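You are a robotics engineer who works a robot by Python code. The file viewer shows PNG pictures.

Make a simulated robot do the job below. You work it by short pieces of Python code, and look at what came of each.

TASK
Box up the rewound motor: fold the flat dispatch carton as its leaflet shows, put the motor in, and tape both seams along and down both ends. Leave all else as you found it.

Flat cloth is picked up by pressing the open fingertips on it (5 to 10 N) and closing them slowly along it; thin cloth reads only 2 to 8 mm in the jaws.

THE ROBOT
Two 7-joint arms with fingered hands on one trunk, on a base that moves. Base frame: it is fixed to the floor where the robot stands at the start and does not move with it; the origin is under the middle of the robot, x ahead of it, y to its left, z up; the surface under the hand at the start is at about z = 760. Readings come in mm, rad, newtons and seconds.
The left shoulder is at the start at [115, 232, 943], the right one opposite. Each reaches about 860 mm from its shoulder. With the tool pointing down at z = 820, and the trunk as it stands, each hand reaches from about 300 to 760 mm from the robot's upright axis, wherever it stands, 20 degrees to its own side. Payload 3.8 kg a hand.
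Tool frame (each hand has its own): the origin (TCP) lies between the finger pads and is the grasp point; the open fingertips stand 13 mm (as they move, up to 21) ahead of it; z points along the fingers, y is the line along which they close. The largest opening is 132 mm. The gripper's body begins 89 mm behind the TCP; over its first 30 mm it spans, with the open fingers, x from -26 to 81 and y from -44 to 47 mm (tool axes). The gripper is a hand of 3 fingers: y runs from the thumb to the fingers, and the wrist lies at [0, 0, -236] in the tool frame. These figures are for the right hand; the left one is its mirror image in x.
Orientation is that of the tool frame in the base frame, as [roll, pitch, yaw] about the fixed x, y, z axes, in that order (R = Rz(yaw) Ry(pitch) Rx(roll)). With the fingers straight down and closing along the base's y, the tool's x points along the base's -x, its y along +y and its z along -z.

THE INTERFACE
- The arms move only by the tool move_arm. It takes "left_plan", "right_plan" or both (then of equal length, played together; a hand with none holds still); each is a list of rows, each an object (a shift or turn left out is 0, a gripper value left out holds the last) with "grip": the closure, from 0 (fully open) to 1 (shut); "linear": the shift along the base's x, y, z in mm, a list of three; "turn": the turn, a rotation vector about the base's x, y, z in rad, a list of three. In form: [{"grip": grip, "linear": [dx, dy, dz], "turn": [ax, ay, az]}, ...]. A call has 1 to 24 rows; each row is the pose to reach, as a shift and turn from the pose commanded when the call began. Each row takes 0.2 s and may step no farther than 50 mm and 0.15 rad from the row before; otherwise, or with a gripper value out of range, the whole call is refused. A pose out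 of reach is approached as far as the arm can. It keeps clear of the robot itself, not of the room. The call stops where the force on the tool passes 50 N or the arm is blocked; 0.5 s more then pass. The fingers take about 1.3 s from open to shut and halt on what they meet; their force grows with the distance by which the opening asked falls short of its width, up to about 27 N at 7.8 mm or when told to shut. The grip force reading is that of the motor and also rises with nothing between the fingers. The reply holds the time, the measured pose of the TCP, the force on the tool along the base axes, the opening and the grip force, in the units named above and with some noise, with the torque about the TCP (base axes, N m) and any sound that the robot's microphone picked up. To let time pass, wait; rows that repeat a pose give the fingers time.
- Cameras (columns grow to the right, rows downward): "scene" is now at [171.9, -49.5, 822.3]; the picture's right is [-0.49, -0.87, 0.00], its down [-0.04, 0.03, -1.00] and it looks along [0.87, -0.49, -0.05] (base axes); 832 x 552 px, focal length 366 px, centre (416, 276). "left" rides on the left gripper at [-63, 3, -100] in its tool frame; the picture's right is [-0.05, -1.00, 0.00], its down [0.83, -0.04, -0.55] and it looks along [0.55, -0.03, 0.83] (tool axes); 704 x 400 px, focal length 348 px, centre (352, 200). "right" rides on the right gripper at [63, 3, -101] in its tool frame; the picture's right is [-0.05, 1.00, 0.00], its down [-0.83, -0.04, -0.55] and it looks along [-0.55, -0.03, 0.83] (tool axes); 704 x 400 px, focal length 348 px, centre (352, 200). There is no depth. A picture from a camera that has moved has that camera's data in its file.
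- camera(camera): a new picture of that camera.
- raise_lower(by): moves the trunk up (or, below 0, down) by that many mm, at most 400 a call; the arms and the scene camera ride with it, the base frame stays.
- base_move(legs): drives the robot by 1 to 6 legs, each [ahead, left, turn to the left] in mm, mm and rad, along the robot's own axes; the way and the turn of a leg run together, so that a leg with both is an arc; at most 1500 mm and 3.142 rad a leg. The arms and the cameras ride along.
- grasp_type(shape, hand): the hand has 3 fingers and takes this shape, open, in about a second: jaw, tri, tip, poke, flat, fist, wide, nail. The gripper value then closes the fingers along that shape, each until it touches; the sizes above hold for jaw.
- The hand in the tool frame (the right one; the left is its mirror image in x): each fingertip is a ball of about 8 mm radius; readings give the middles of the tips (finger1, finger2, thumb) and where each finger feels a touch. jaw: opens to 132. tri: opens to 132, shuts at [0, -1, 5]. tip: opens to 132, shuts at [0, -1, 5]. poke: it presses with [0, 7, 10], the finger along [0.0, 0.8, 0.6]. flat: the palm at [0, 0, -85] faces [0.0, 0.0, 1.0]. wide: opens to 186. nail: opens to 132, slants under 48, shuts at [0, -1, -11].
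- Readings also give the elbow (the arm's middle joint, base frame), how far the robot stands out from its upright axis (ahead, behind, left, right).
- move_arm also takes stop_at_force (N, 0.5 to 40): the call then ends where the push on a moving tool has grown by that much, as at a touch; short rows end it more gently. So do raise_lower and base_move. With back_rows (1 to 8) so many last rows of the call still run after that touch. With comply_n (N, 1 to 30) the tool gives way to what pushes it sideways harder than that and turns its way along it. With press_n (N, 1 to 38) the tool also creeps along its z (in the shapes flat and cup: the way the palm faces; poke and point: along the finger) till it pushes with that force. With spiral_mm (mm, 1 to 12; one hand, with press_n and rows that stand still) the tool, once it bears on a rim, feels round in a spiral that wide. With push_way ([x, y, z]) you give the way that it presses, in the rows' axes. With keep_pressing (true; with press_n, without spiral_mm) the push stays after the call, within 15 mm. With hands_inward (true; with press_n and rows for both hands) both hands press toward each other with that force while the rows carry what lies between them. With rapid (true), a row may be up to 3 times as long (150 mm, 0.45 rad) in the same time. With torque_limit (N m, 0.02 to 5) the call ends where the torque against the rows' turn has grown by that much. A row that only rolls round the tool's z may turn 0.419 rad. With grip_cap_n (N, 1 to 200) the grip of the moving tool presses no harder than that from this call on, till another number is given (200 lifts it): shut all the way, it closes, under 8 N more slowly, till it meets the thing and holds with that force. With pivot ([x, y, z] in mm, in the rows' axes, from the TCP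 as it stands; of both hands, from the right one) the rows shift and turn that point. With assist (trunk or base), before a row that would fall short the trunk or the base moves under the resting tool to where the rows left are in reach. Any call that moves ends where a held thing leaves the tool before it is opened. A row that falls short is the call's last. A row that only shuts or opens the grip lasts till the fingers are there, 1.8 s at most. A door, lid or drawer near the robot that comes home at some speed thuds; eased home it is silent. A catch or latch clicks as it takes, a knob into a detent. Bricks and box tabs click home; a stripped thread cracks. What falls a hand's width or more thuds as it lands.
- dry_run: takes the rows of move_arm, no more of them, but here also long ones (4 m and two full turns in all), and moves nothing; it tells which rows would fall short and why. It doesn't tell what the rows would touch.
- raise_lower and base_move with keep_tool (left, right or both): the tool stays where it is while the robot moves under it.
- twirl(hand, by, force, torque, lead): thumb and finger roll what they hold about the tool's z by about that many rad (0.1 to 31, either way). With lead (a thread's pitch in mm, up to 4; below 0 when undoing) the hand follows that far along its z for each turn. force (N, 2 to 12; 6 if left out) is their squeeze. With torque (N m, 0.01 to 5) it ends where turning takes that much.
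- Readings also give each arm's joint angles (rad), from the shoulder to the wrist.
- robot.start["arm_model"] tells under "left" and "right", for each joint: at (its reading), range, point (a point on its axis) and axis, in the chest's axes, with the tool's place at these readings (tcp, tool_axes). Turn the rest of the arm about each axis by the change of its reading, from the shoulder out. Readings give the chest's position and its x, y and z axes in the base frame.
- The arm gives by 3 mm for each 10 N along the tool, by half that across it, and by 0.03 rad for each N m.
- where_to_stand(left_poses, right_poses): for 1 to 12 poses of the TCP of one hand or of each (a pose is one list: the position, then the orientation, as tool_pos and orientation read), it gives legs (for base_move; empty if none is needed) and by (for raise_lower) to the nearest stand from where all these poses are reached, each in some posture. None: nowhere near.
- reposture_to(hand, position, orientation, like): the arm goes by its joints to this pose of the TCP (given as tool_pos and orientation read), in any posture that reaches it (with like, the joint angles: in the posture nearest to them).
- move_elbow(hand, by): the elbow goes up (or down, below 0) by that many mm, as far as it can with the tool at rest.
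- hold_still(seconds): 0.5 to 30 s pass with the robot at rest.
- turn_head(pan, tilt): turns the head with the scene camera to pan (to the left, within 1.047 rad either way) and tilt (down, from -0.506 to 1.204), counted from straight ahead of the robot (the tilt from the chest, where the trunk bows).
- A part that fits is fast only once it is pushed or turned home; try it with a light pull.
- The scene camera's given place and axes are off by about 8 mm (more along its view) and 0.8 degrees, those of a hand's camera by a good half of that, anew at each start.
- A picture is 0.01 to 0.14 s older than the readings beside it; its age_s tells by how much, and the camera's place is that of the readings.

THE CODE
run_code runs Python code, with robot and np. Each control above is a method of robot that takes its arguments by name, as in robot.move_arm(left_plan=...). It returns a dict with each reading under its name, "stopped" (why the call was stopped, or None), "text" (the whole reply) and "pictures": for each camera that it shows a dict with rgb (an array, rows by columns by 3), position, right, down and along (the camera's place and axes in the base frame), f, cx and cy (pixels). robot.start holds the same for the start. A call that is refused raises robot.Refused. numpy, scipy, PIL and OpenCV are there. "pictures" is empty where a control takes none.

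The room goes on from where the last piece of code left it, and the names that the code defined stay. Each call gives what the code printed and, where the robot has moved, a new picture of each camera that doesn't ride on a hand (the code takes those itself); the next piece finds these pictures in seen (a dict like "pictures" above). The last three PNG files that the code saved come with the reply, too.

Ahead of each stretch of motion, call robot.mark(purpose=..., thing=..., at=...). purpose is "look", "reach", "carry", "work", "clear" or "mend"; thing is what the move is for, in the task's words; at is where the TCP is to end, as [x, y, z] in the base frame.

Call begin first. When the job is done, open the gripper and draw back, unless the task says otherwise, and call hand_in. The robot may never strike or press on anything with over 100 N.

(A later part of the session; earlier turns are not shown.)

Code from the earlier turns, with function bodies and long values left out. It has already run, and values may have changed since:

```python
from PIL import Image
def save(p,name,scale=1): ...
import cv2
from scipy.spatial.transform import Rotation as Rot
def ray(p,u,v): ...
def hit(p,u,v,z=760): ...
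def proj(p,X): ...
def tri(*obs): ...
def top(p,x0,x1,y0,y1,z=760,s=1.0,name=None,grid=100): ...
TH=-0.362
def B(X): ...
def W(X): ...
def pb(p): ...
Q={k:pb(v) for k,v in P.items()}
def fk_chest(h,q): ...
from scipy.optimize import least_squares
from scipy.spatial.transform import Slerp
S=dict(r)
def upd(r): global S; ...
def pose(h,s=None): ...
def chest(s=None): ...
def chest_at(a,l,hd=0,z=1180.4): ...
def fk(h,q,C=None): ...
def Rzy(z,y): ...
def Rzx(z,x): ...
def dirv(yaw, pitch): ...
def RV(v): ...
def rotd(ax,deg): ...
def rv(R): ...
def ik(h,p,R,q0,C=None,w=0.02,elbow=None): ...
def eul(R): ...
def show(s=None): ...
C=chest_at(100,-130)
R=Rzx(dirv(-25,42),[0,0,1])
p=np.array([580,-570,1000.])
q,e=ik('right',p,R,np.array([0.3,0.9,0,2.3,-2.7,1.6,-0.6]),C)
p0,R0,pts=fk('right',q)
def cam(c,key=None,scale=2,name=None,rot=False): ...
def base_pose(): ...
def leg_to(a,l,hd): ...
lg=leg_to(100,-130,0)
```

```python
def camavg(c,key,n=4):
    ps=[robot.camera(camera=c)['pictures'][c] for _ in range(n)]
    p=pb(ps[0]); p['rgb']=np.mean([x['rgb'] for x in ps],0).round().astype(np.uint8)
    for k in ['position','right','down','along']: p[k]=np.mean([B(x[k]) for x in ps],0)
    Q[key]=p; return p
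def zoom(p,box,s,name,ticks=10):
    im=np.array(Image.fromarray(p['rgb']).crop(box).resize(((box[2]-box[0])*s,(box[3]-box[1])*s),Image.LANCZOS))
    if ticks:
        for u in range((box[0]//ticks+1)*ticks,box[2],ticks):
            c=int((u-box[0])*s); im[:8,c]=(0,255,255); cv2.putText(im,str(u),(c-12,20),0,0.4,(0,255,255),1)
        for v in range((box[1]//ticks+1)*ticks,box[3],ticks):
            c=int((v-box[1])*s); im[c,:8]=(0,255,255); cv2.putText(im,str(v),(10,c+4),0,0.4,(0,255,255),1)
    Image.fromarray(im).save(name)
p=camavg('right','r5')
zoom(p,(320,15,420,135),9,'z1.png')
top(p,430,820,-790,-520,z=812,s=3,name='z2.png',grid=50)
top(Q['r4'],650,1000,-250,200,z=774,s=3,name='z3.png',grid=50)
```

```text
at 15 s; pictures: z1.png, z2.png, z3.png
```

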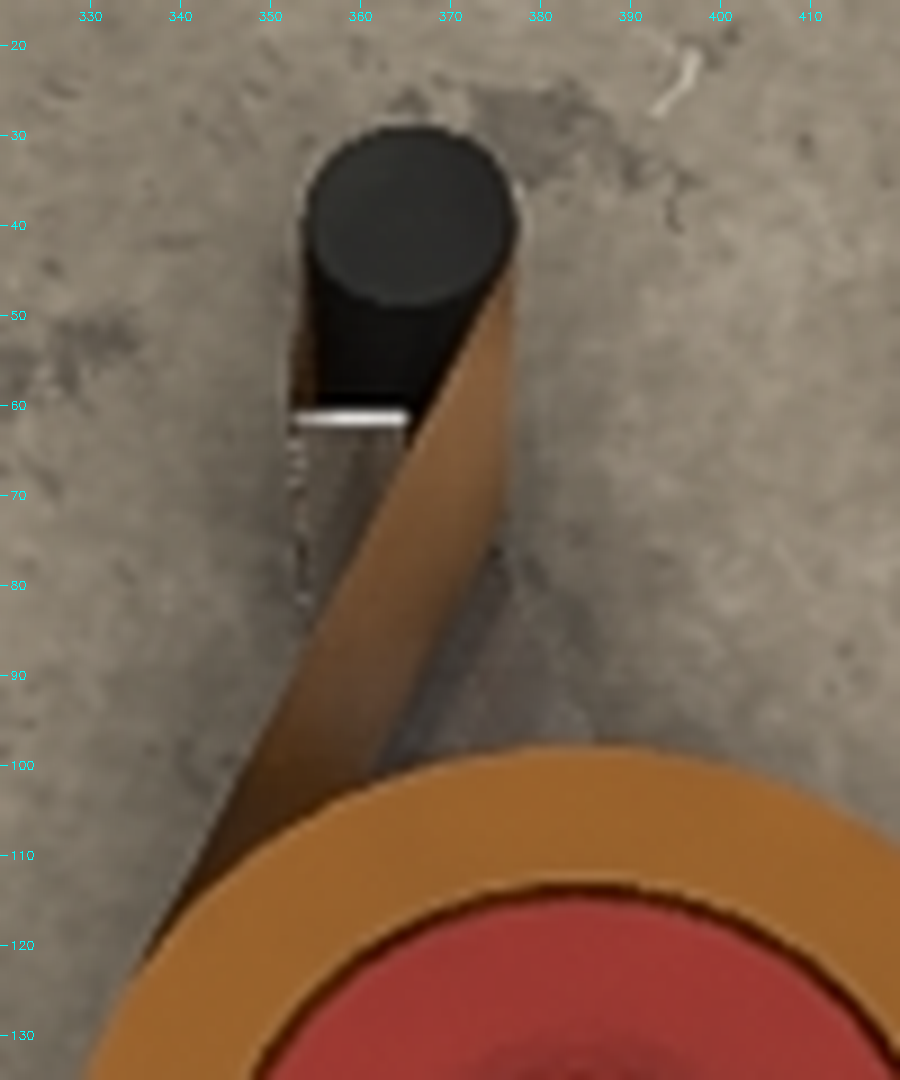

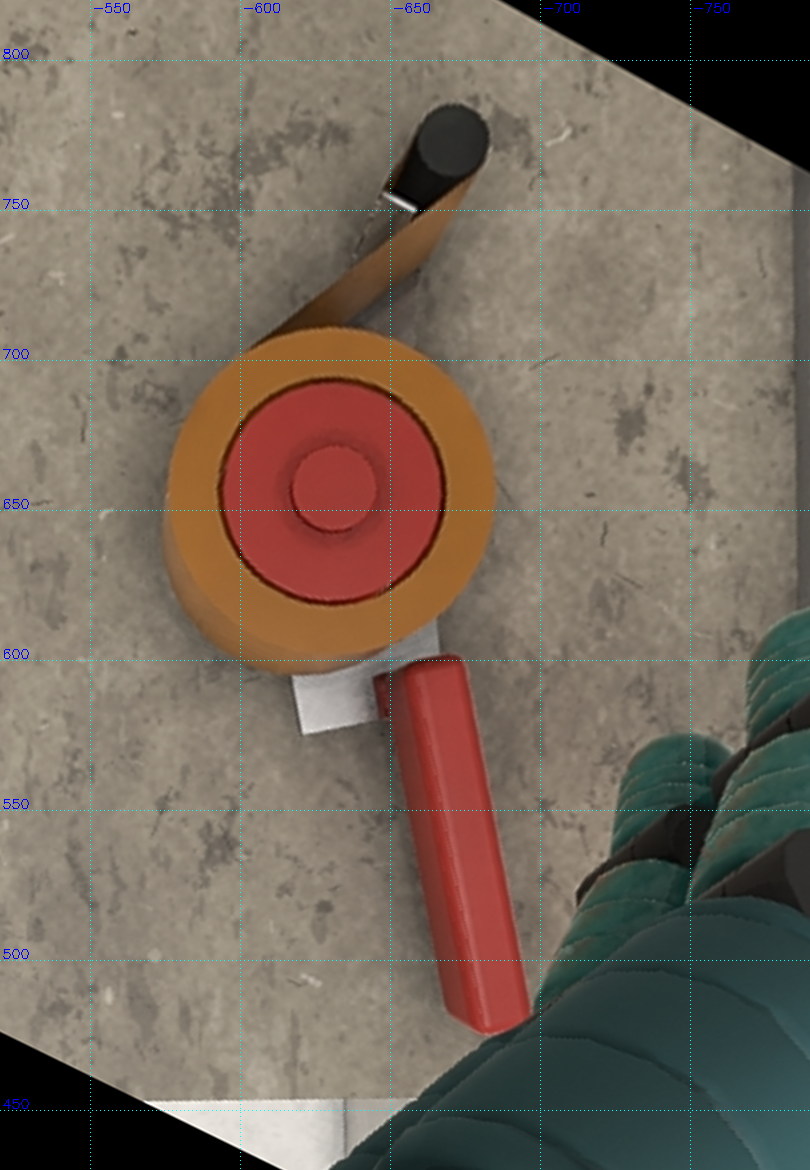

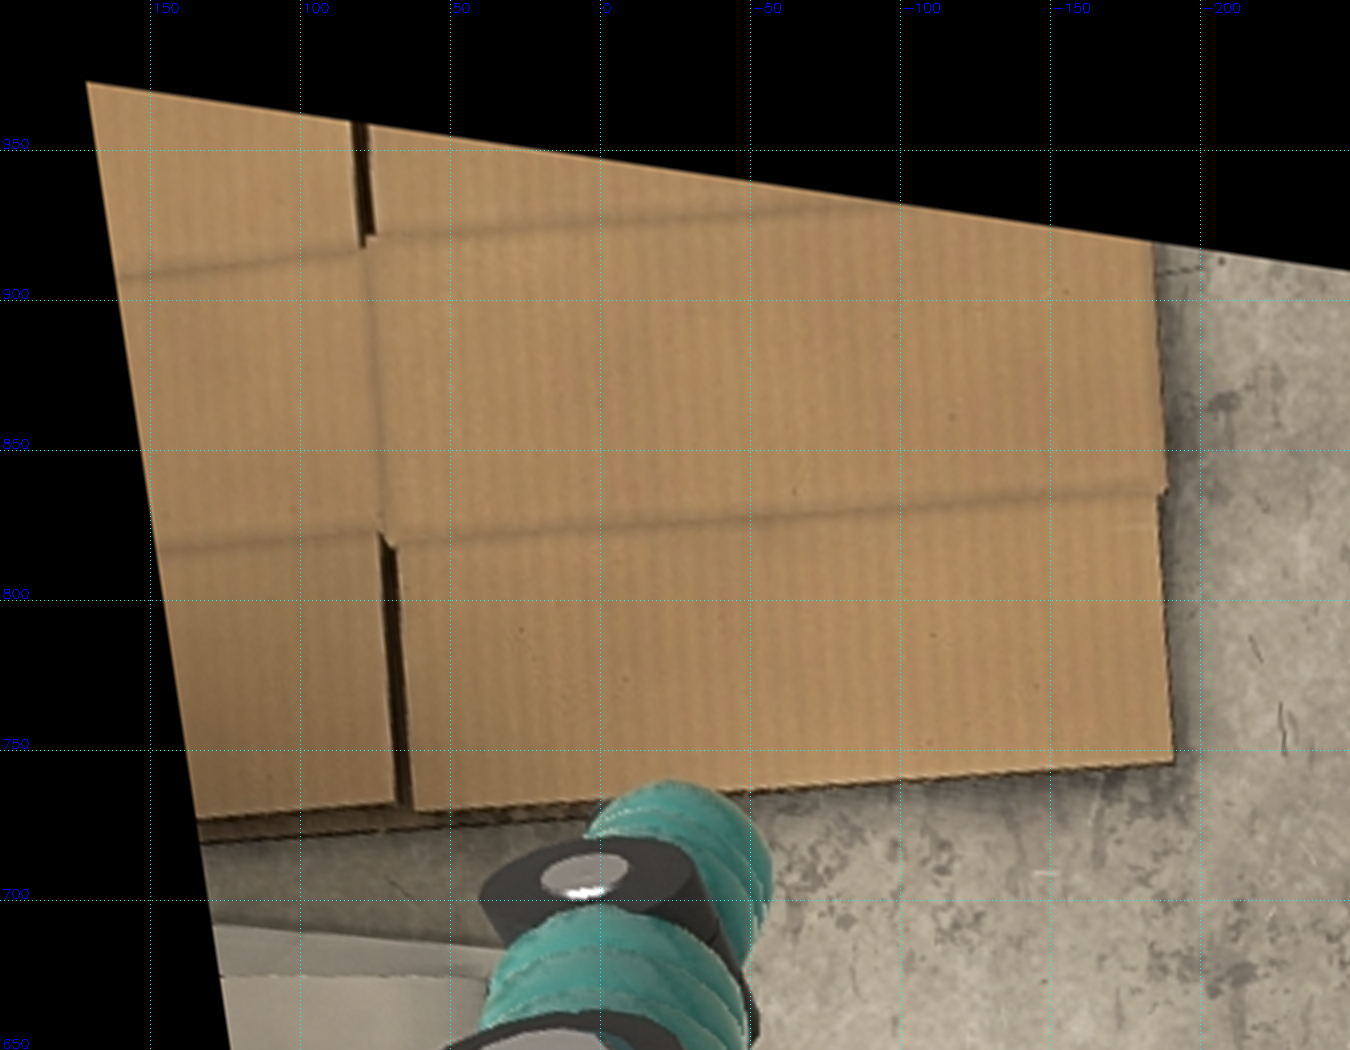

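```python
p=camavg('scene','s5')
zoom(p,(80,205,340,355),6,'z1.png')
zoom(Q['r4'],(0,0,320,200),5,'z2.png')
zoom(Q['right3'],(300,80,460,190),9,'z3.png')
```

```text
at 15 s; pictures: z1.png, z2.png, z3.png
```

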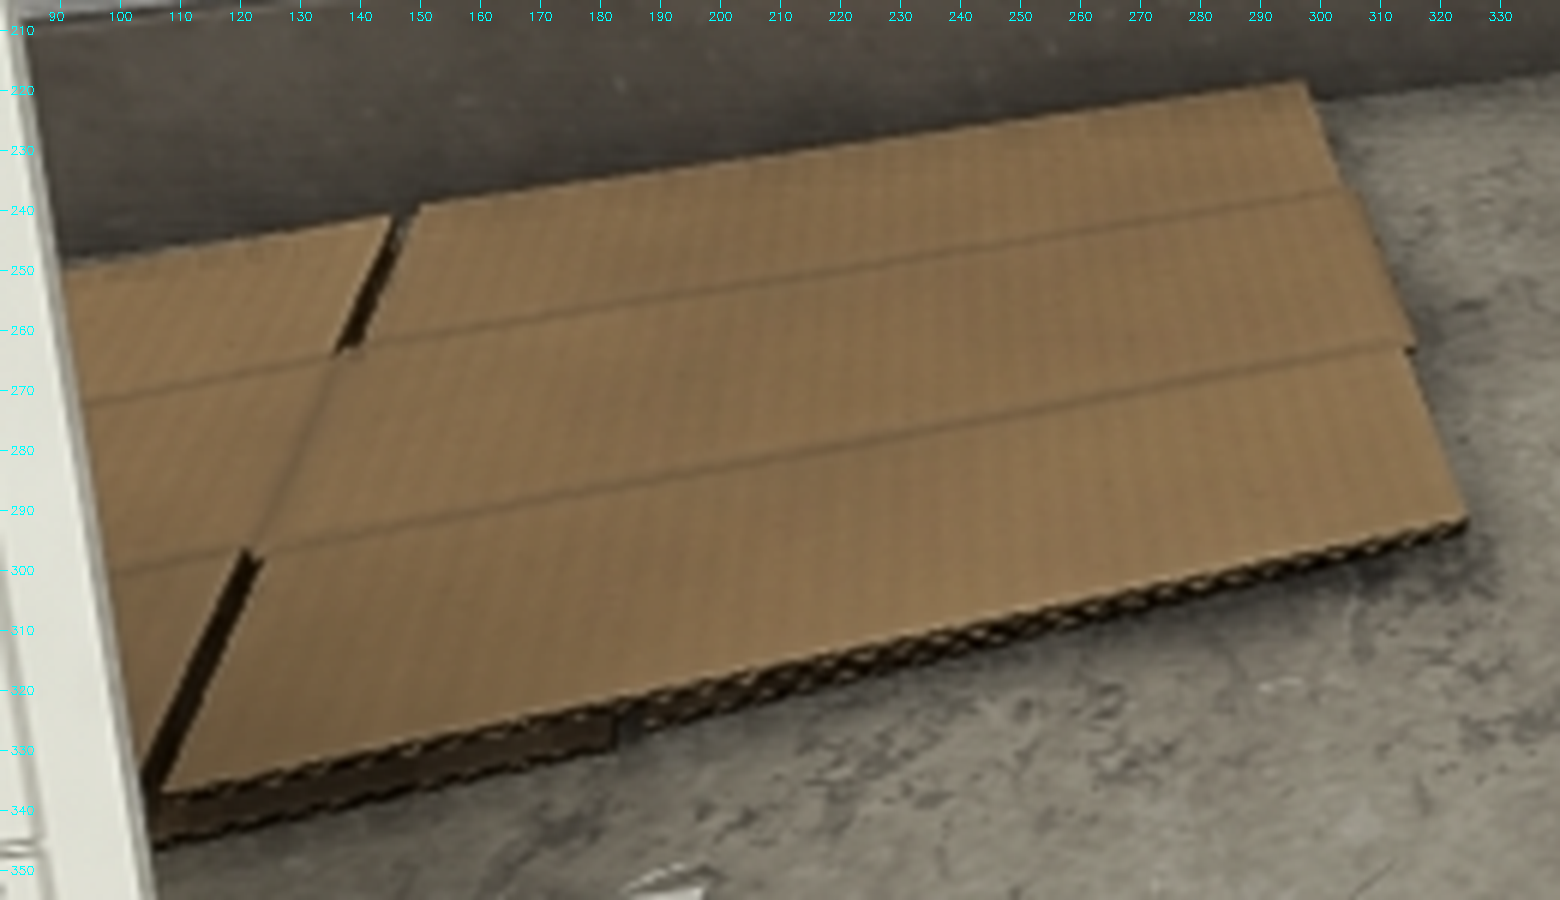

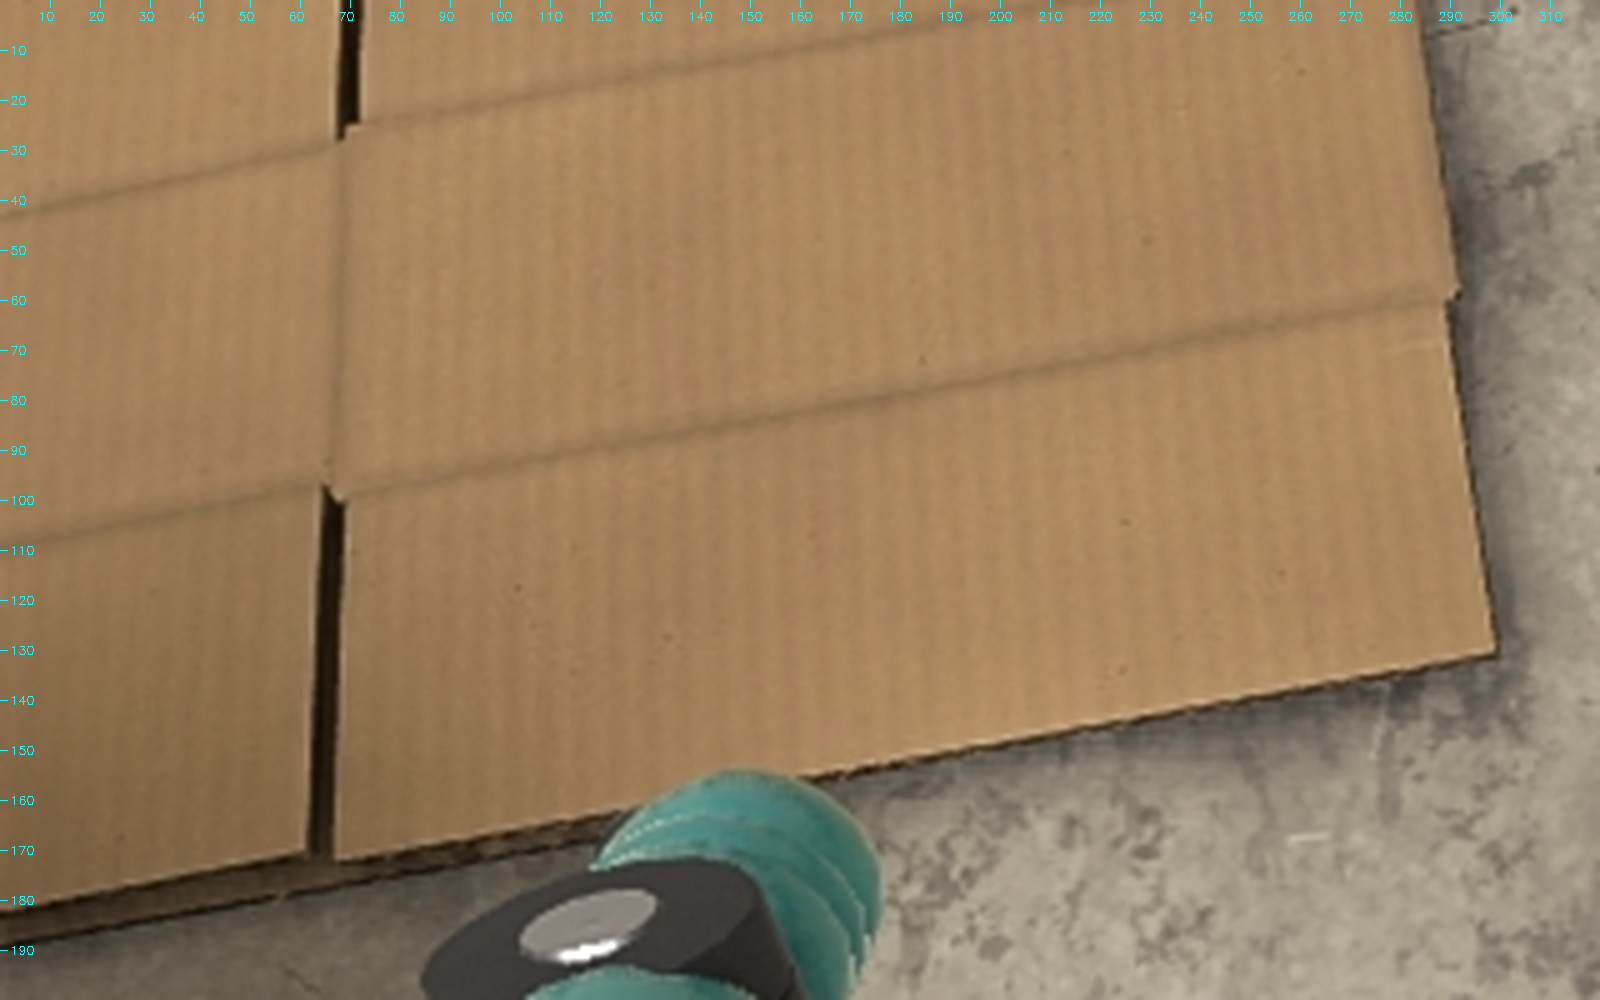

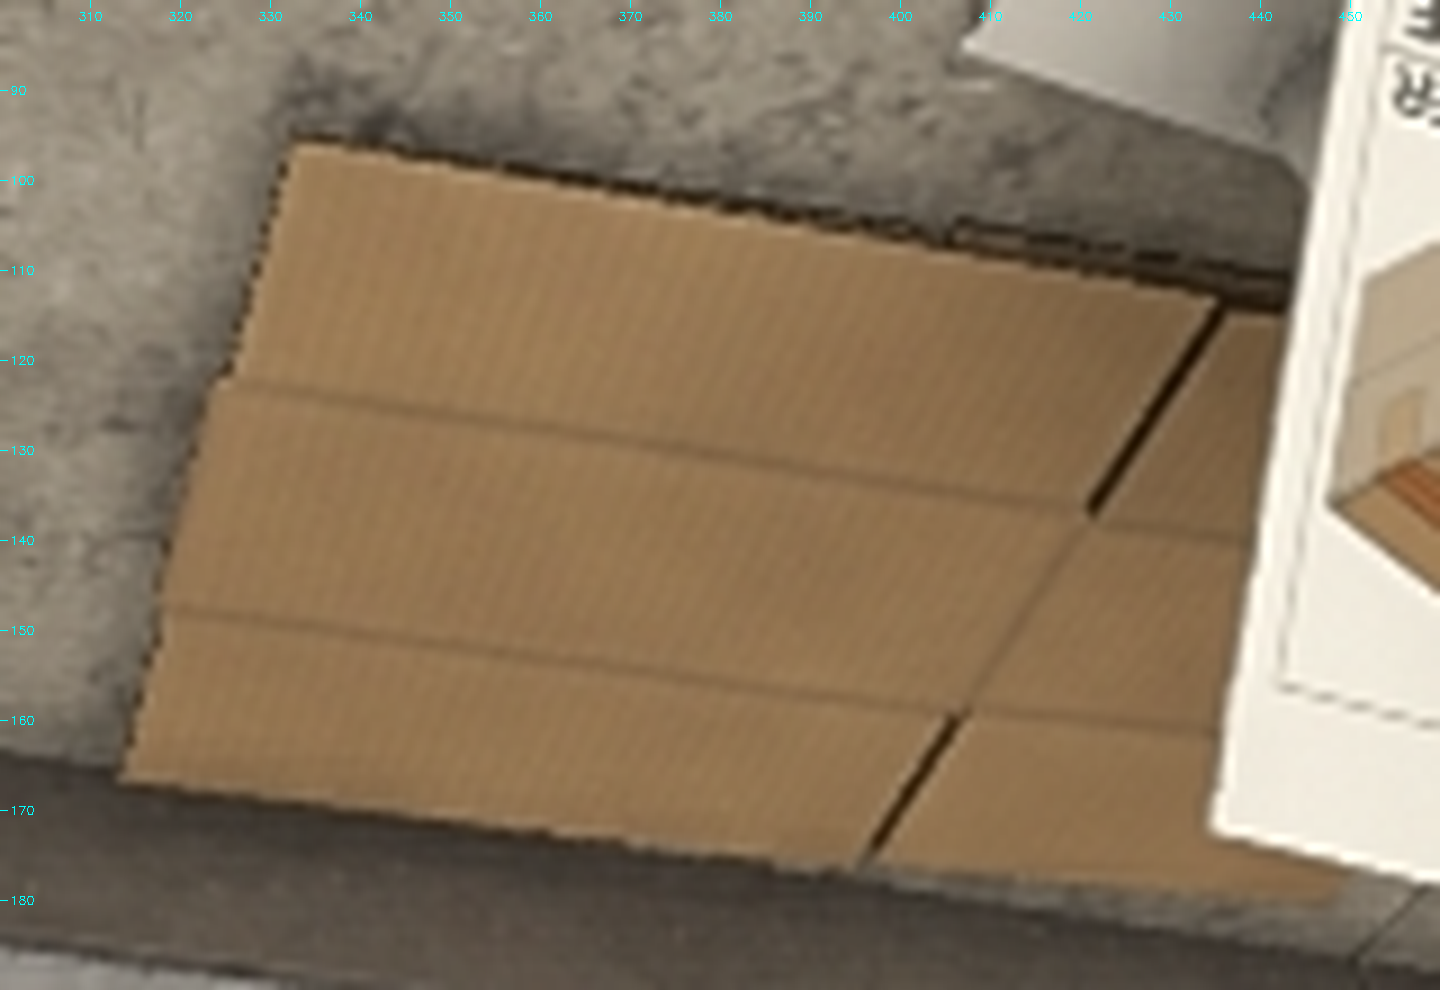

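```python
pts={
'NR':[('s5',324.5,291.5),('r4',299,130.5),('right3',332.5,96),('right',329,334)],
'notchR':[('s5',316,262.5),('r4',292,59),('right3',324,122)],
'slotN_r':[('s5',106.7,337),('r4',67,172),('right3',434.6,113.3),('right',499,361)],
'slotN_in':[('s5',123.8,298.3),('r4',69,100.5),('right3',420.3,136.5)],
'slotF_in':[('s5',140.3,262.5),('r4',72.2,25),('right3',405.5,159.5)],
'FR':[('s5',297.5,218.5),('right3',313.3,166.5),('s3',389.5,293)],
'slotF':[('s5',150,239),('right3',395.3,176.5)],
'botslot':[('s5',182.5,329.5),('right3',406.3,104.3),('right',450.5,345.5)],
'leafback':[('s5',197,352.5),('right3',407,85),('right',452.5,320)]}
for k,v in pts.items(): print(k,tri(*[(Q[a],u,w) for a,u,w in v]))
print(hit(Q['right3'],448,180.3,764))
# texture matching on rectified views
sift=cv2.SIFT_create(contrastThreshold=0.015)
def feats(p):
    im=top(p,400,1050,-800,300,s=1.2,grid=0)
    g=cv2.cvtColor(im,cv2.COLOR_RGB2GRAY)
    sat=im.max(2).astype(int)-im.min(2)
    m=((g>60)&(sat<35)).astype(np.uint8); m=cv2.erode(m,np.ones((11,11)))
    k,d=sift.detectAndCompute(g,m)
    xy=np.array([[1050-x.pt[1]/1.2,300-x.pt[0]/1.2,760] for x in k])
    return xy,d
FT={k:feats(Q[k]) for k in ['s3','s5','right','right3','r4','r5','left','left3','s2']}
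def match(a,b):
    xa,da=FT[a];xb,db=FT[b]
    D=np.linalg.norm(xa[:,None]-xb[None],axis=2)
    from scipy.spatial.distance import cdist
    E=cdist(da,db);E[D>30]=1e4
    i=np.arange(len(xa));j=E.argmin(1);ok=(E[i,j]<220)&(E.argmin(0)[j]==i)
    i,j=i[ok],j[ok]
    if len(i)<8: return None
    H,inl=cv2.findHomography(xa[i,:2],xb[j,:2],cv2.RANSAC,1.5)
    if H is None: return None
    inl=inl.ravel()>0
    return xa[i][inl],xb[j][inl]
MM={}
ks=list(FT)
for i,a in enumerate(ks):
    for b in ks[i+1:]:
        m=match(a,b)
        if m is not None and len(m[0])>=10: MM[a,b]=m;print(a,b,len(m[0]),(m[1]-m[0]).mean(0),(m[1]-m[0]).std(0))
```

```text
NR (array([ 746.094, -187.382,  766.208]), [5.1, 4.3, 4.3, 4.3])
notchR (array([ 832.596, -186.857,  771.055]), [2.2, 4.9, 6.6])
slotN_r (array([727.022,  65.679, 770.241]), [6.6, 4.2, 5.5, 4.9])
slotN_in (array([813.19 ,  69.291, 773.106]), [3.7, 3.9, 7.0])
slotF_in (array([910.691,  71.213, 778.064]), [3.1, 5.0, 7.7])
FR (array([1008.907, -170.031,  780.142]), [3.6, 4.0, 5.0])
slotF (array([958.802,  62.841, 799.059]), [1.8, 1.8])
botslot (array([707.724, -19.202, 775.794]), [4.5, 0.6, 4.6])
leafback (array([654.824, -42.943, 777.708]), [5.6, 0.9, 4.8])
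[981.128 262.838 764.   ]
s3 s5 1391 [ 0.23  -1.911  0.   ] [0.599 0.641 0.   ]
s3 right 1227 [-12.041  -6.492   0.   ] [3.097 1.411 0.   ]
s3 right3 495 [-11.783  -4.768   0.   ] [2.747 1.593 0.   ]
s3 r4 727 [ 1.629 -7.731  0.   ] [2.198 1.701 0.   ]
s3 r5 151 [  4.248 -12.952   0.   ] [2.02  3.578 0.   ]
s3 left 262 [-3.039 -4.443  0.   ] [1.081 0.635 0.   ]
s3 left3 727 [ 1.101 -5.627  0.   ] [2.014 1.98  0.   ]
s3 s2 252 [-13.558   5.35    0.   ] [1.819 1.164 0.   ]
s5 right 2060 [-12.143  -4.088   0.   ] [3.145 1.657 0.   ]
s5 right3 727 [-11.238  -2.437   0.   ] [2.875 1.984 0.   ]
s5 r4 1362 [ 1.945 -5.819  0.   ] [1.965 1.523 0.   ]
s5 r5 636 [  3.569 -10.332   0.   ] [1.719 3.025 0.   ]
s5 left 166 [-2.916 -2.989  0.   ] [0.728 0.559 0.   ]
s5 left3 634 [ 1.158 -4.036  0.   ] [1.678 1.654 0.   ]
s5 s2 252 [-13.721   7.105   0.   ] [1.53 0.54 0.  ]
right right3 570 [ 2.206 -0.462  0.   ] [1.128 1.06  0.   ]
right r4 1862 [15.286 -2.541  0.   ] [2.116 2.188 0.   ]
right r5 596 [13.963 -7.193  0.   ] [2.703 2.32  0.   ]
right left 250 [9.598 3.005 0.   ] [0.579 0.719 0.   ]
right left3 711 [11.997  1.403  0.   ] [0.887 2.096 0.   ]
right s2 251 [ 1.415 12.276  0.   ] [0.664 0.641 0.   ]
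right3 r4 493 [14.318 -2.956  0.   ] [1.337 1.985 0.   ]
right3 r5 275 [13.377 -6.811  0.   ] [1.408 1.812 0.   ]
right3 left3 81 [11.948  1.194  0.   ] [0.416 1.321 0.   ]
right3 s2 163 [ 3.074 12.581  0.   ] [3.459 1.184 0.   ]
r4 r5 1157 [-1.909 -1.477  0.   ] [0.196 0.288 0.   ]
r4 left 67 [-2.592  3.124  0.   ] [0.183 0.133 0.   ]
r4 left3 380 [-0.719  3.225  0.   ] [0.244 0.343 0.   ]
r4 s2 191 [-13.527  11.883   0.   ] [1.294 0.577 0.   ]
r5 left3 16 [0.915 4.436 0.   ] [0.106 0.338 0.   ]
left left3 302 [2.023 0.491 0.   ] [0.261 0.222 0.   ]
left s2 111 [-6.036  7.92   0.   ] [2.016 1.05  0.   ]
left3 s2 78 [-8.908  7.774  0.   ] [1.758 0.947 0.   ]
at 15 s; pictures: none, as the robot has not moved
```

```python
def kind(p,k=None):
    return p.get('cam')
for k in Q:
    Q[k]['cam']='scene' if Q[k]['rgb'].shape[1]==832 else ('left' if k.startswith('l') else 'right')
def corr(p,e):
    M=np.stack([p['right'],p['down'],p['along']],1)
    u,_,vt=np.linalg.svd(M);M=u@vt
    q=dict(p);q['position']=p['position']+M@e[:3];M2=M@RV(e[3:6])
    q['right'],q['down'],q['along']=M2.T
    return q
def hitv(p,uv,z):
    d=p['along']+np.outer((uv[:,0]-p['cx'])/p['f'],p['right'])+np.outer((uv[:,1]-p['cy'])/p['f'],p['down'])
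    return p['position']+d*((z-p['position'][2])/d[:,2])[:,None]
rng=np.random.default_rng(0)
OBS=[]
for (a,b),(xa,xb) in MM.items():
    if len(xa)<50: continue
    i=rng.permutation(len(xa))[:120]
    OBS.append((a,b,proj(Q[a],xa[i]),proj(Q[b],xb[i])))
keys=list(FT);cams=['scene','left','right']
def unpack(x):
    E={c:x[6*i:6*i+6]*[1,1,1,.001,.001,.001] for i,c in enumerate(cams)}
    N={k:x[19+6*i:25+6*i]*[1,1,1,.001,.001,.001] for i,k in enumerate(keys)}
    return E,760+x[18],N
def res(x):
    E,z,N=unpack(x);C={k:corr(corr(Q[k],E[Q[k]['cam']]),N[k]) for k in keys}
    out=[]
    for a,b,ua,ub in OBS:
        out.append((proj(C[b],hitv(C[a],ua,z))-ub).ravel()/1.0)
        out.append((proj(C[a],hitv(C[b],ub,z))-ua).ravel()/1.0)
    out.append(x[:6]/[5,5,8,8,8,8]);out.append(x[6:18]/np.tile([3,3,4,5,5,5],2));out.append([x[18]/5])
    out.append(x[19:]/np.tile([.8,.8,.8,1.5,1.5,1.5],len(keys)))
    return np.concatenate(out)
s=least_squares(res,np.zeros(19+6*len(keys)),loss='linear')
E,ZT,N=unpack(s.x);print(E,ZT,np.std(s.fun[:-80]));print(s.x[19:].reshape(-1,6))
cov=np.linalg.inv(s.jac.T@s.jac);print(np.sqrt(np.diag(cov))[:19])
K={k:corr(Q[k],E[Q[k]['cam']]) for k in Q}
for k,v in pts.items(): print(k,tri(*[(K[a],u,w) for a,u,w in v]))
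```

```text
{'scene': array([ 5.606, -1.69 , -4.695, -0.005, -0.005, -0.012]), 'left': array([ 0.811,  0.49 ,  1.431, -0.005, -0.002,  0.   ]), 'right': array([-0.883,  5.589, -1.569, -0.001, -0.002,  0.002])} 760.2470882647547 0.23164847520958895
[[-0.352  0.43   0.341  0.239  0.63  -0.442]
 [-0.113 -0.299  0.107 -0.006 -0.055  0.083]
 [ 0.639 -0.044 -0.508 -0.59  -1.546 -0.519]
 [-0.201  0.473 -0.888 -0.972  0.62   0.047]
 [-0.344  0.112  0.302  1.292  0.852  0.486]
 [-0.156 -0.143  1.033  0.135 -0.101  0.178]
 [-0.162 -0.009 -0.519  0.16  -0.11   0.467]
 [ 0.219  0.044  0.576 -0.603 -0.067 -0.465]
 [ 0.609 -0.173 -0.496 -0.398 -0.74  -0.048]]
[0.726 1.096 1.135 0.918 1.34  1.008 0.95  1.4   1.107 1.332 1.412 1.442 0.501 0.584 1.352 0.791 0.813 1.21  1.469]
NR (array([ 740.196, -188.713,  774.012]), [1.2, 0.6, 1.5, 0.7])
notchR (array([ 831.695, -186.701,  771.462]), [0.9, 0.5, 1.4])
slotN_r (array([724.054,  63.551, 775.133]), [1.3, 0.5, 0.6, 1.2])
slotN_in (array([813.664,  72.004, 771.884]), [0.9, 0.7, 1.3])
slotF_in (array([916.658,  76.95 , 773.231]), [1.2, 0.4, 1.2])
FR (array([1025.095, -170.814,  772.258]), [1.4, 0.7, 0.7])
slotF (array([1004.813,   83.065,  774.761]), [1.8, 1.8])
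botslot (array([726.288, -10.574, 764.12 ]), [1.3, 0.5, 0.8])
leafback (array([670.533, -35.785, 766.855]), [0.4, 0.1, 0.4])
at 15 s; pictures: none, as the robot has not moved
```

```python
def cam(c,key=None,scale=2,name=None,n=3):
    ps=[robot.camera(camera=c)['pictures'][c] for _ in range(n)]
    p=pb(ps[0]); p['rgb']=np.mean([x['rgb'] for x in ps],0).round().astype(np.uint8)
    for k in ['position','right','down','along']: p[k]=np.mean([B(x[k]) for x in ps],0)
    p['cam']=c; p=corr(p,E[c])
    if key: K[key]=p
    if name is not False: save(p,name or c+'.png',scale)
    return p
print('leaflet top right',tri((K['s3'],341,212),(K['right3'],434.5,172.5),(K['scene'],398,91),(K['s2'],777,182),(K['s5'],67,112)))
print('leaflet bot right',tri((K['s3'],354,494),(K['right3'],461.5,9.5),(K['scene'],396,324),(K['s2'],687,518),(K['s5'],131,532)))
print('leaflet left',tri((K['s2'],337,350),(K['right3'],613.5,77)),tri((K['s2'],397,156),(K['scene'],39,78)))
print('corner',tri((K['s3'],602,276),(K['right3'],58,126),(K['scene'],676,283),(K['s5'],557,190)))
print('edge',hit(K['s5'],830,357),hit(K['s5'],335,550),hit(K['r5'],437,399),hit(K['r5'],530,345))
print('wall',hit(K['r5'],468,2),hit(K['r5'],548,108))
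print('motor tip',tri((K['s3'],442,287),(K['right3'],275,157),(K['scene'],495.5,269),(K['s5'],358.5,210)))
print('motor foot',tri((K['s5'],386,227),(K['r5'],54,68),(K['right3'],259,137)),tri((K['s5'],428.5,222),(K['r5'],124,37),(K['right3'],223.5,131)))
print('roller top',tri((K['s3'],642,295),(K['right3'],86,65),(K['s5'],592.5,217),(K['r5'],365.5,39)))
print('hub top',tri((K['s3'],679,315),(K['right3'],88,17),(K['s5'],627.5,245),(K['r5'],385,149)))
print('handle end',tri((K['s5'],782,314),(K['r5'],545,297)),'handle front',tri((K['s5'],676,269),(K['r5'],448,185)))
p=cam('left','l5')
```

```text
leaflet top right (array([ 633.863,  -30.666, 1025.361]), [0.5, 0.8, 0.6, 0.9, 1.1])
leaflet bot right (array([483.755, -17.414, 765.367]), [0.0, 0.9, 0.4, 0.2, 0.6])
leaflet left (array([518.986, 398.161, 767.055]), [0.7, 0.7]) (array([ 665.977,  384.426, 1024.157]), [2.0, 2.0])
corner (array([1040.065, -815.021,  760.357]), [3.2, 2.6, 1.7, 0.9])
edge [ 431.843 -731.769  760.   ] [ 426.086 -154.604  760.   ] [ 430.922 -566.107  760.   ] [ 432.311 -666.726  760.   ]
wall [ 791.573 -819.864  760.   ] [ 628.191 -821.798  760.   ]
motor tip (array([ 974.481, -287.362,  795.583]), [0.8, 2.3, 0.5, 1.2])
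motor foot (array([ 947.735, -334.743,  762.703]), [0.5, 1.2, 1.4]) (array([ 949.309, -424.862,  761.373]), [1.5, 1.4, 1.5])
roller top (array([ 764.345, -664.189,  813.897]), [1.2, 2.9, 0.7, 2.2])
hub top (array([ 648.844, -625.105,  820.409]), [1.5, 0.8, 0.9, 0.6])
handle end (array([ 473.551, -684.503,  804.473]), [1.1, 1.1]) handle front (array([ 595.489, -665.403,  800.821]), [0.4, 0.4])
at 15 s; pictures: left.png
```

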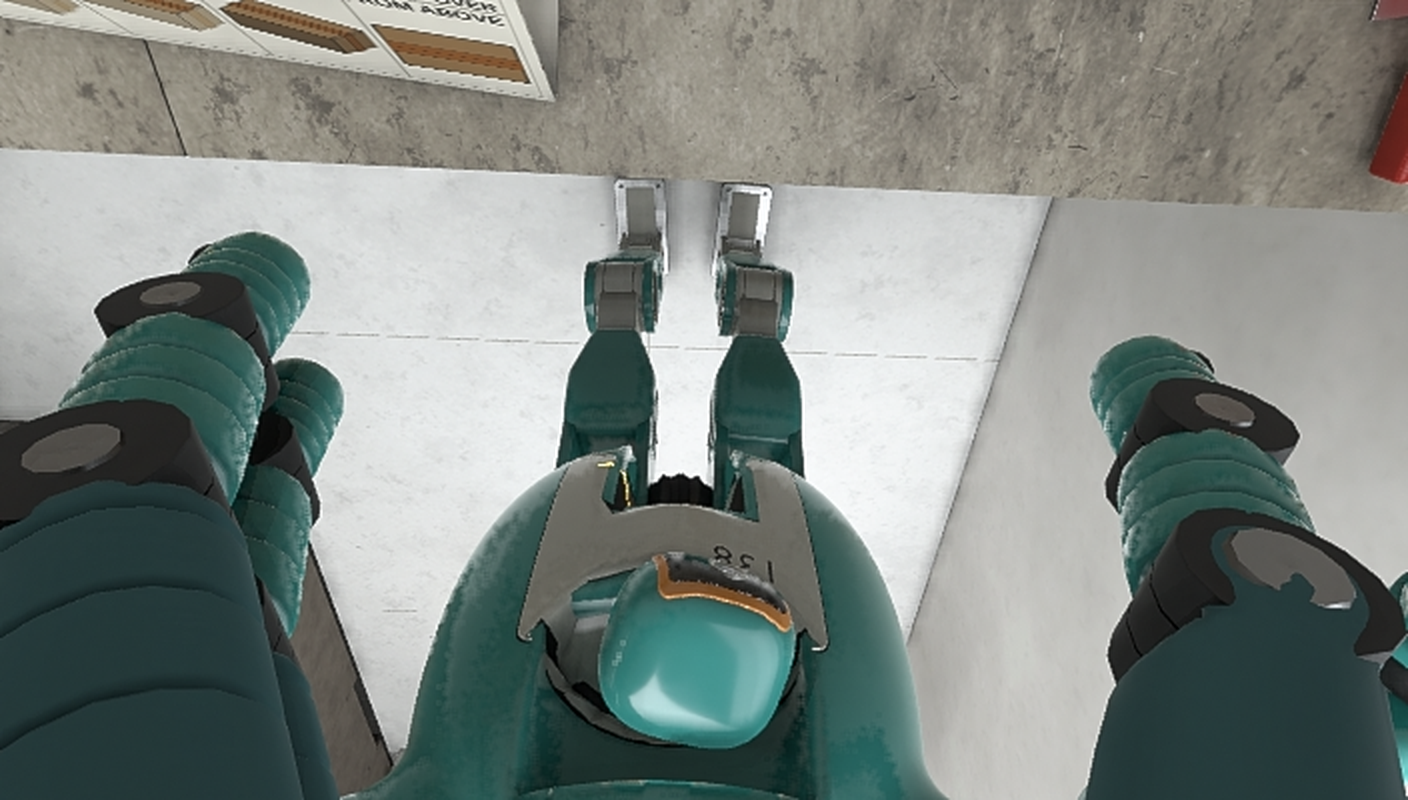

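```python
for uv in [(155,275),(190,378),(0,210),(455,320),(526,100)]: print(uv,hit(K['l5'],*uv,0))
def rect_sd(pt,c,phi,hw,hu):
    d=np.asarray(pt)-c;w=np.array([np.cos(phi),np.sin(phi)]);u=np.array([-np.sin(phi),np.cos(phi)])
    q=np.abs(np.stack([d@w,d@u],-1))-[hw,hu]
    return np.linalg.norm(np.maximum(q,0),axis=-1)+np.minimum(q.max(-1),0)
def seg(a,b,n=15): return np.linspace(a,b,n)
OB=np.vstack([seg([671,-36],[706,380],40),seg([484,-17],[671,-36]),seg([968,-285],[944,-325],5),seg([944,-325],[944,-430]),seg([1040,400],[1040,-800],120),
   np.array([650,-626])+55*np.stack([np.cos(np.linspace(0,6.28,30)),np.sin(np.linspace(0,6.28,30))],1)])
from scipy.interpolate import CubicSpline
from scipy.optimize import minimize
c0=np.array([869,36.8,3.6]);c1=np.array([535,-325,0.])
ss=np.linspace(0,1,41)
def path(x): return CubicSpline(np.linspace(0,1,5),np.vstack([c0,x.reshape(3,3),c1]),bc_type='natural')(ss)
def clr(Pth): return np.array([rect_sd(OB,p[:2],np.radians(p[2]),143,220).min() for p in Pth])
def cost(x):
    Pth=path(x);c=clr(Pth);want=np.minimum(38,14+ss*200)
    return (np.maximum(want-c,0)**2).sum()+0.02*((np.diff(Pth,axis=0)*[1,1,3])**2).sum()
s=minimize(cost,np.array([850,-60,-12,790,-180,-30,660,-290,-20.]),method='Powell')
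CP=path(s.x);print(np.c_[CP,clr(CP)][::3].round(0))
```

```text
(155, 275) [-859.97   868.275    0.   ]
(190, 378) [-1892.629   883.756     0.   ]
(0, 210) [-460.392 1496.113    0.   ]
(455, 320) [-1141.765  -853.194     0.   ]
(526, 100) [ 206.754 -831.517    0.   ]
[[ 869.   37.    4.   15.]
 [ 862.   28.   -0.   25.]
 [ 854.    9.   -4.   28.]
 [ 842.  -31.   -9.   24.]
 [ 824. -100.  -14.   21.]
 [ 802. -187.  -19.   30.]
 [ 777. -268.  -22.   33.]
 [ 750. -316.  -21.   35.]
 [ 723. -325.  -16.   34.]
 [ 693. -311.   -9.   43.]
 [ 661. -296.   -3.   40.]
 [ 626. -293.    0.   37.]
 [ 588. -302.    1.   45.]
 [ 548. -319.    0.   33.]]
at 15 s; pictures: none, as the robot has not moved
```

```python
from scipy.interpolate import PchipInterpolator
CMD={h:pose(h) for h in ['left','right']}
def rows_of(h,L,ref=None):
    p0,R0=ref or CMD[h];out=[]
    for e in L:
        d={'linear':[round(float(x),2) for x in W(e[0]-p0)],'turn':[round(float(x),4) for x in W(rv(e[1]@R0.T))]}
        if len(e)>2 and e[2] is not None: d['grip']=float(np.clip(e[2],0,1))
        out.append(d)
    return out
def dense(wps,n=200,smooth=True):
    # wps: list of (p,R[,grip]); uniform parameter per segment weighted by length
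    ps=np.array([w[0] for w in wps],float);Rs=Rot.from_matrix([w[1] for w in wps])
    d=np.maximum(np.linalg.norm(np.diff(ps,axis=0),axis=1),300*(Rs[1:]*Rs[:-1].inv()).magnitude())+1e-3
    t=np.r_[0,np.cumsum(d)];t/=t[-1];s=np.linspace(0,1,n)
    if smooth and len(wps)>2: Pp=PchipInterpolator(t,ps)(s)
    else: Pp=np.stack([np.interp(s,t,ps[:,i]) for i in range(3)],1)
    Rr=Slerp(t,Rs)(s).as_matrix()
    g=[w[2] if len(w)>2 else None for w in wps]
    idx=[i for i,x in enumerate(g) if x is not None]
    G=np.interp(s,t[idx],[g[i] for i in idx]) if idx else [None]*n
    return [(Pp[i],Rr[i],G[i]) for i in range(n)]
def resample(Ds,v=38,w=0.12,ease=True,n=None):
    # Ds: dict hand -> dense list (same length); common timing
    m=len(next(iter(Ds.values())));c=np.zeros(m-1)
    for D in Ds.values():
        Pp=np.array([e[0] for e in D]);Rr=Rot.from_matrix([e[1] for e in D])
        c=np.maximum(c,np.maximum(np.linalg.norm(np.diff(Pp,axis=0),axis=1)/v,(Rr[1:]*Rr[:-1].inv()).magnitude()/w))
    T=np.r_[0,np.cumsum(c+1e-6)]
    N_=n or int(np.ceil(T[-1]+(1.6 if ease and T[-1]>1.5 else 0)));N_=max(N_,1)
    sp=np.ones(N_)
    if ease and N_>=3: sp[0]=0.5;sp[-1]=0.35
    if ease and N_>=5: sp[1]=0.85;sp[-2]=0.7
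    tt=np.cumsum(sp)/sp.sum()*T[-1];fi=np.interp(tt,T,np.arange(m))
    out={}
    for h,D in Ds.items():
        Pp=np.array([e[0] for e in D]);sl=Slerp(np.arange(m),Rot.from_matrix([e[1] for e in D]))
        out[h]=[(np.array([np.interp(f,np.arange(m),Pp[:,i]) for i in range(3)]),sl(min(f,m-1)).as_matrix(),D[int(round(f))][2] if len(D[0])>2 else None) for f in fi]
    return out
def plan(left=None,right=None,smooth=True,**kw):
    Ds={}
    for h,w_ in (('left',left),('right',right)):
        if w_ is not None: Ds[h]=dense([tuple(CMD[h])+((GR[h],) if any(len(x)>2 and x[2] is not None for x in w_) else ())]+list(w_),smooth=smooth)
    return resample(Ds,**kw)
GR={'left':0.,'right':0.}
def sync(h=None):
    for k in ([h] if h else ['left','right']): CMD[k]=pose(k)
def dry(PL):
    n=len(next(iter(PL.values())));idx=np.unique(np.linspace(0,n-1,min(n,24)).round().astype(int))
    r=robot.dry_run(**{h+'_plan':rows_of(h,[L[i] for i in idx]) for h,L in PL.items()})
    print('DRY',n,'rows:',r['text'][:900]);return r
def run(PL,quiet=False,**kw):
    n=len(next(iter(PL.values())));k=int(np.ceil(n/24));b=np.linspace(0,n,k+1).round().astype(int)
    for i in range(k):
        r=upd(robot.move_arm(**{h+'_plan':rows_of(h,L[b[i]:b[i+1]]) for h,L in PL.items()},**kw))
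        for h,L in PL.items():
            e=L[b[i+1]-1];CMD[h]=(e[0].copy(),e[1].copy())
            if len(e)>2 and e[2] is not None: GR[h]=float(e[2])
            if r['stopped'] or 'press_n' in kw or 'comply_n' in kw or 'short' in r['text']: sync(h)
        if r['stopped'] or 'short' in r['text']: break
    if not quiet: show()
    return r
def mark(purpose,thing,at=None):
    if at is None: robot.mark(purpose=purpose,thing=thing)
    else: robot.mark(purpose=purpose,thing=thing,at=[round(float(x),1) for x in W(at)])
Rd=Rzx(dirv(25,45),[0,0,1])
tipsR=np.array([[12,74,5],[-12,74,5],[0,-75,4.]])
for a in np.arange(-8,9,2.): print(a,((Rd@rotd([0,0,1],a))@tipsR.T)[2].round(1))
Rd=Rd@rotd([0,0,1],-5)
pd=np.array([797,-97,800.])
print(pd+tipsR@Rd.T)
PL=plan(right=[(np.array([700,-330,900.]),Rzx(dirv(5,44),[0,0,1])),(pd,Rd)])
dry(PL)
dry({'right':[(pd-[0,0,22],Rd)]})
```

```text
-8.0 [ 12.1  -4.7 -10.2]
-6.0 [10.4 -6.5 -8.4]
-4.0 [ 8.6 -8.4 -6.5]
-2.0 [  6.8 -10.2  -4.7]
0.0 [  4.9 -12.   -2.8]
2.0 [  3.1 -13.8  -1. ]
4.0 [  1.3 -15.7   0.9]
6.0 [ -0.6 -17.4   2.7]
8.0 [ -2.4 -19.2   4.6]
[[ 842.711 -155.87   809.478]
 [ 828.273 -164.91   792.572]
 [ 763.799  -30.044  792.549]]
DRY 17 rows: every row is in reach
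right fingertips at the last pose, as now bent (base frame): [[733.0, -445.0, 811.0], [716.0, -448.0, 794.0], [703.0, -299.0, 794.0]]
DRY 1 rows: every row is in reach
right fingertips at the last pose, as now bent (base frame): [[733.0, -445.0, 789.0], [716.0, -448.0, 772.0], [703.0, -299.0, 772.0]]
at 15 s; pictures: scene
```

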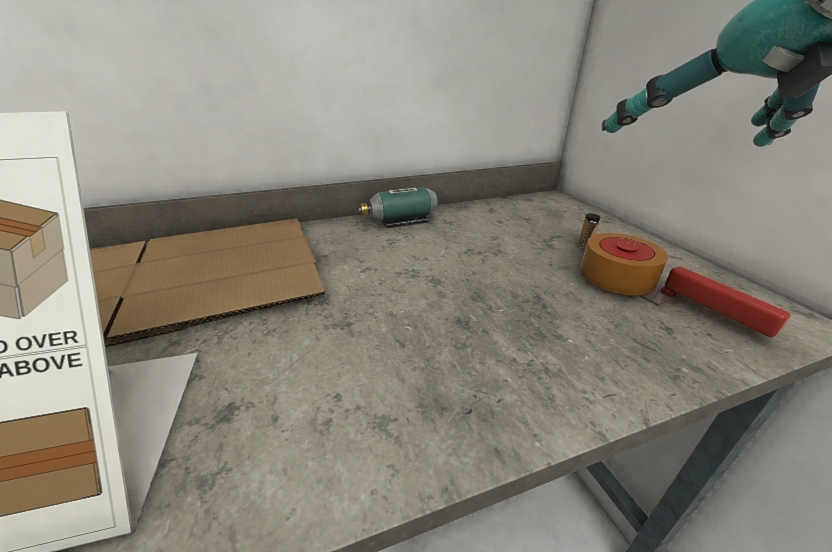

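```python
mark("reach","flat carton",pd-[0,0,20])
run(PL)
cam('right','r6')
r=run(plan(right=[(pd-[0,0,30],Rd)],v=5,ease=False),stop_at_force=7)
cam('scene','s6');cam('right','r7',name='r7.png')
```

```text
t 18.8 stopped: None
left p [ 538.4 -132.2 1253.1] z [ 0.  0. -1.] y [-0.01  1.    0.  ] F [0.7 0.4 0. ] T [-0.04 -0.01  0.01] w 131.9 gf 0.1
   q [ 2.14  0.55 -1.1   1.13 -1.22  1.98 -0.4 ] elbow [ 405.  103. 1357.]
right p [797.8 -97.7 801.6] z [ 0.64  0.29 -0.71] y [ 0.47 -0.88  0.07] F [ 0.5 -0.4  0.2] T [ 0.03 -0.01  0.  ] w 132.0 gf 0.2
   q [ 1.16  0.14 -0.81  0.72 -2.57  0.69 -1.29] elbow [ 401. -328. 1028.]
  >> right joints allow a turn about the tool's z of: [4.538, -2.269]
t 20.4 stopped: stopped in row 6 (right hand): the force on the tool changed by as much as was asked; the commanded pose now lies on the row's line, as far along as the tool got
left p [ 538.1 -132.3 1253.3] z [ 0.  0. -1.] y [-0.01  1.    0.  ] F [-0.1  1.1  0.4] T [ 0.02 -0.    0.  ] w 131.9 gf 0.0
   q [ 2.14  0.55 -1.1   1.13 -1.22  1.98 -0.4 ] elbow [ 405.  103. 1357.]
right p [797.9 -96.8 789.8] z [ 0.64  0.3  -0.71] y [ 0.48 -0.88  0.06] F [0.1 0.6 0.3] T [ 0.01 -0.01 -0.03] w 132.1 gf 0.1
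   q [ 1.16  0.12 -0.81  0.66 -2.54  0.64 -1.32] elbow [ 400. -324. 1023.]
  >> right_touch: [-, -, [-5.4, -83.4, 11.1]]
  >> right joints allow a turn about the tool's z of: [4.538, -2.094]
  >> stopped in row 6 (right hand): the force on the tool changed by as much as was asked; the commanded pose now lies on the row's line, as far along as the tool got
at 20 s; pictures: scene, right.png, scene.png, r7.png
```

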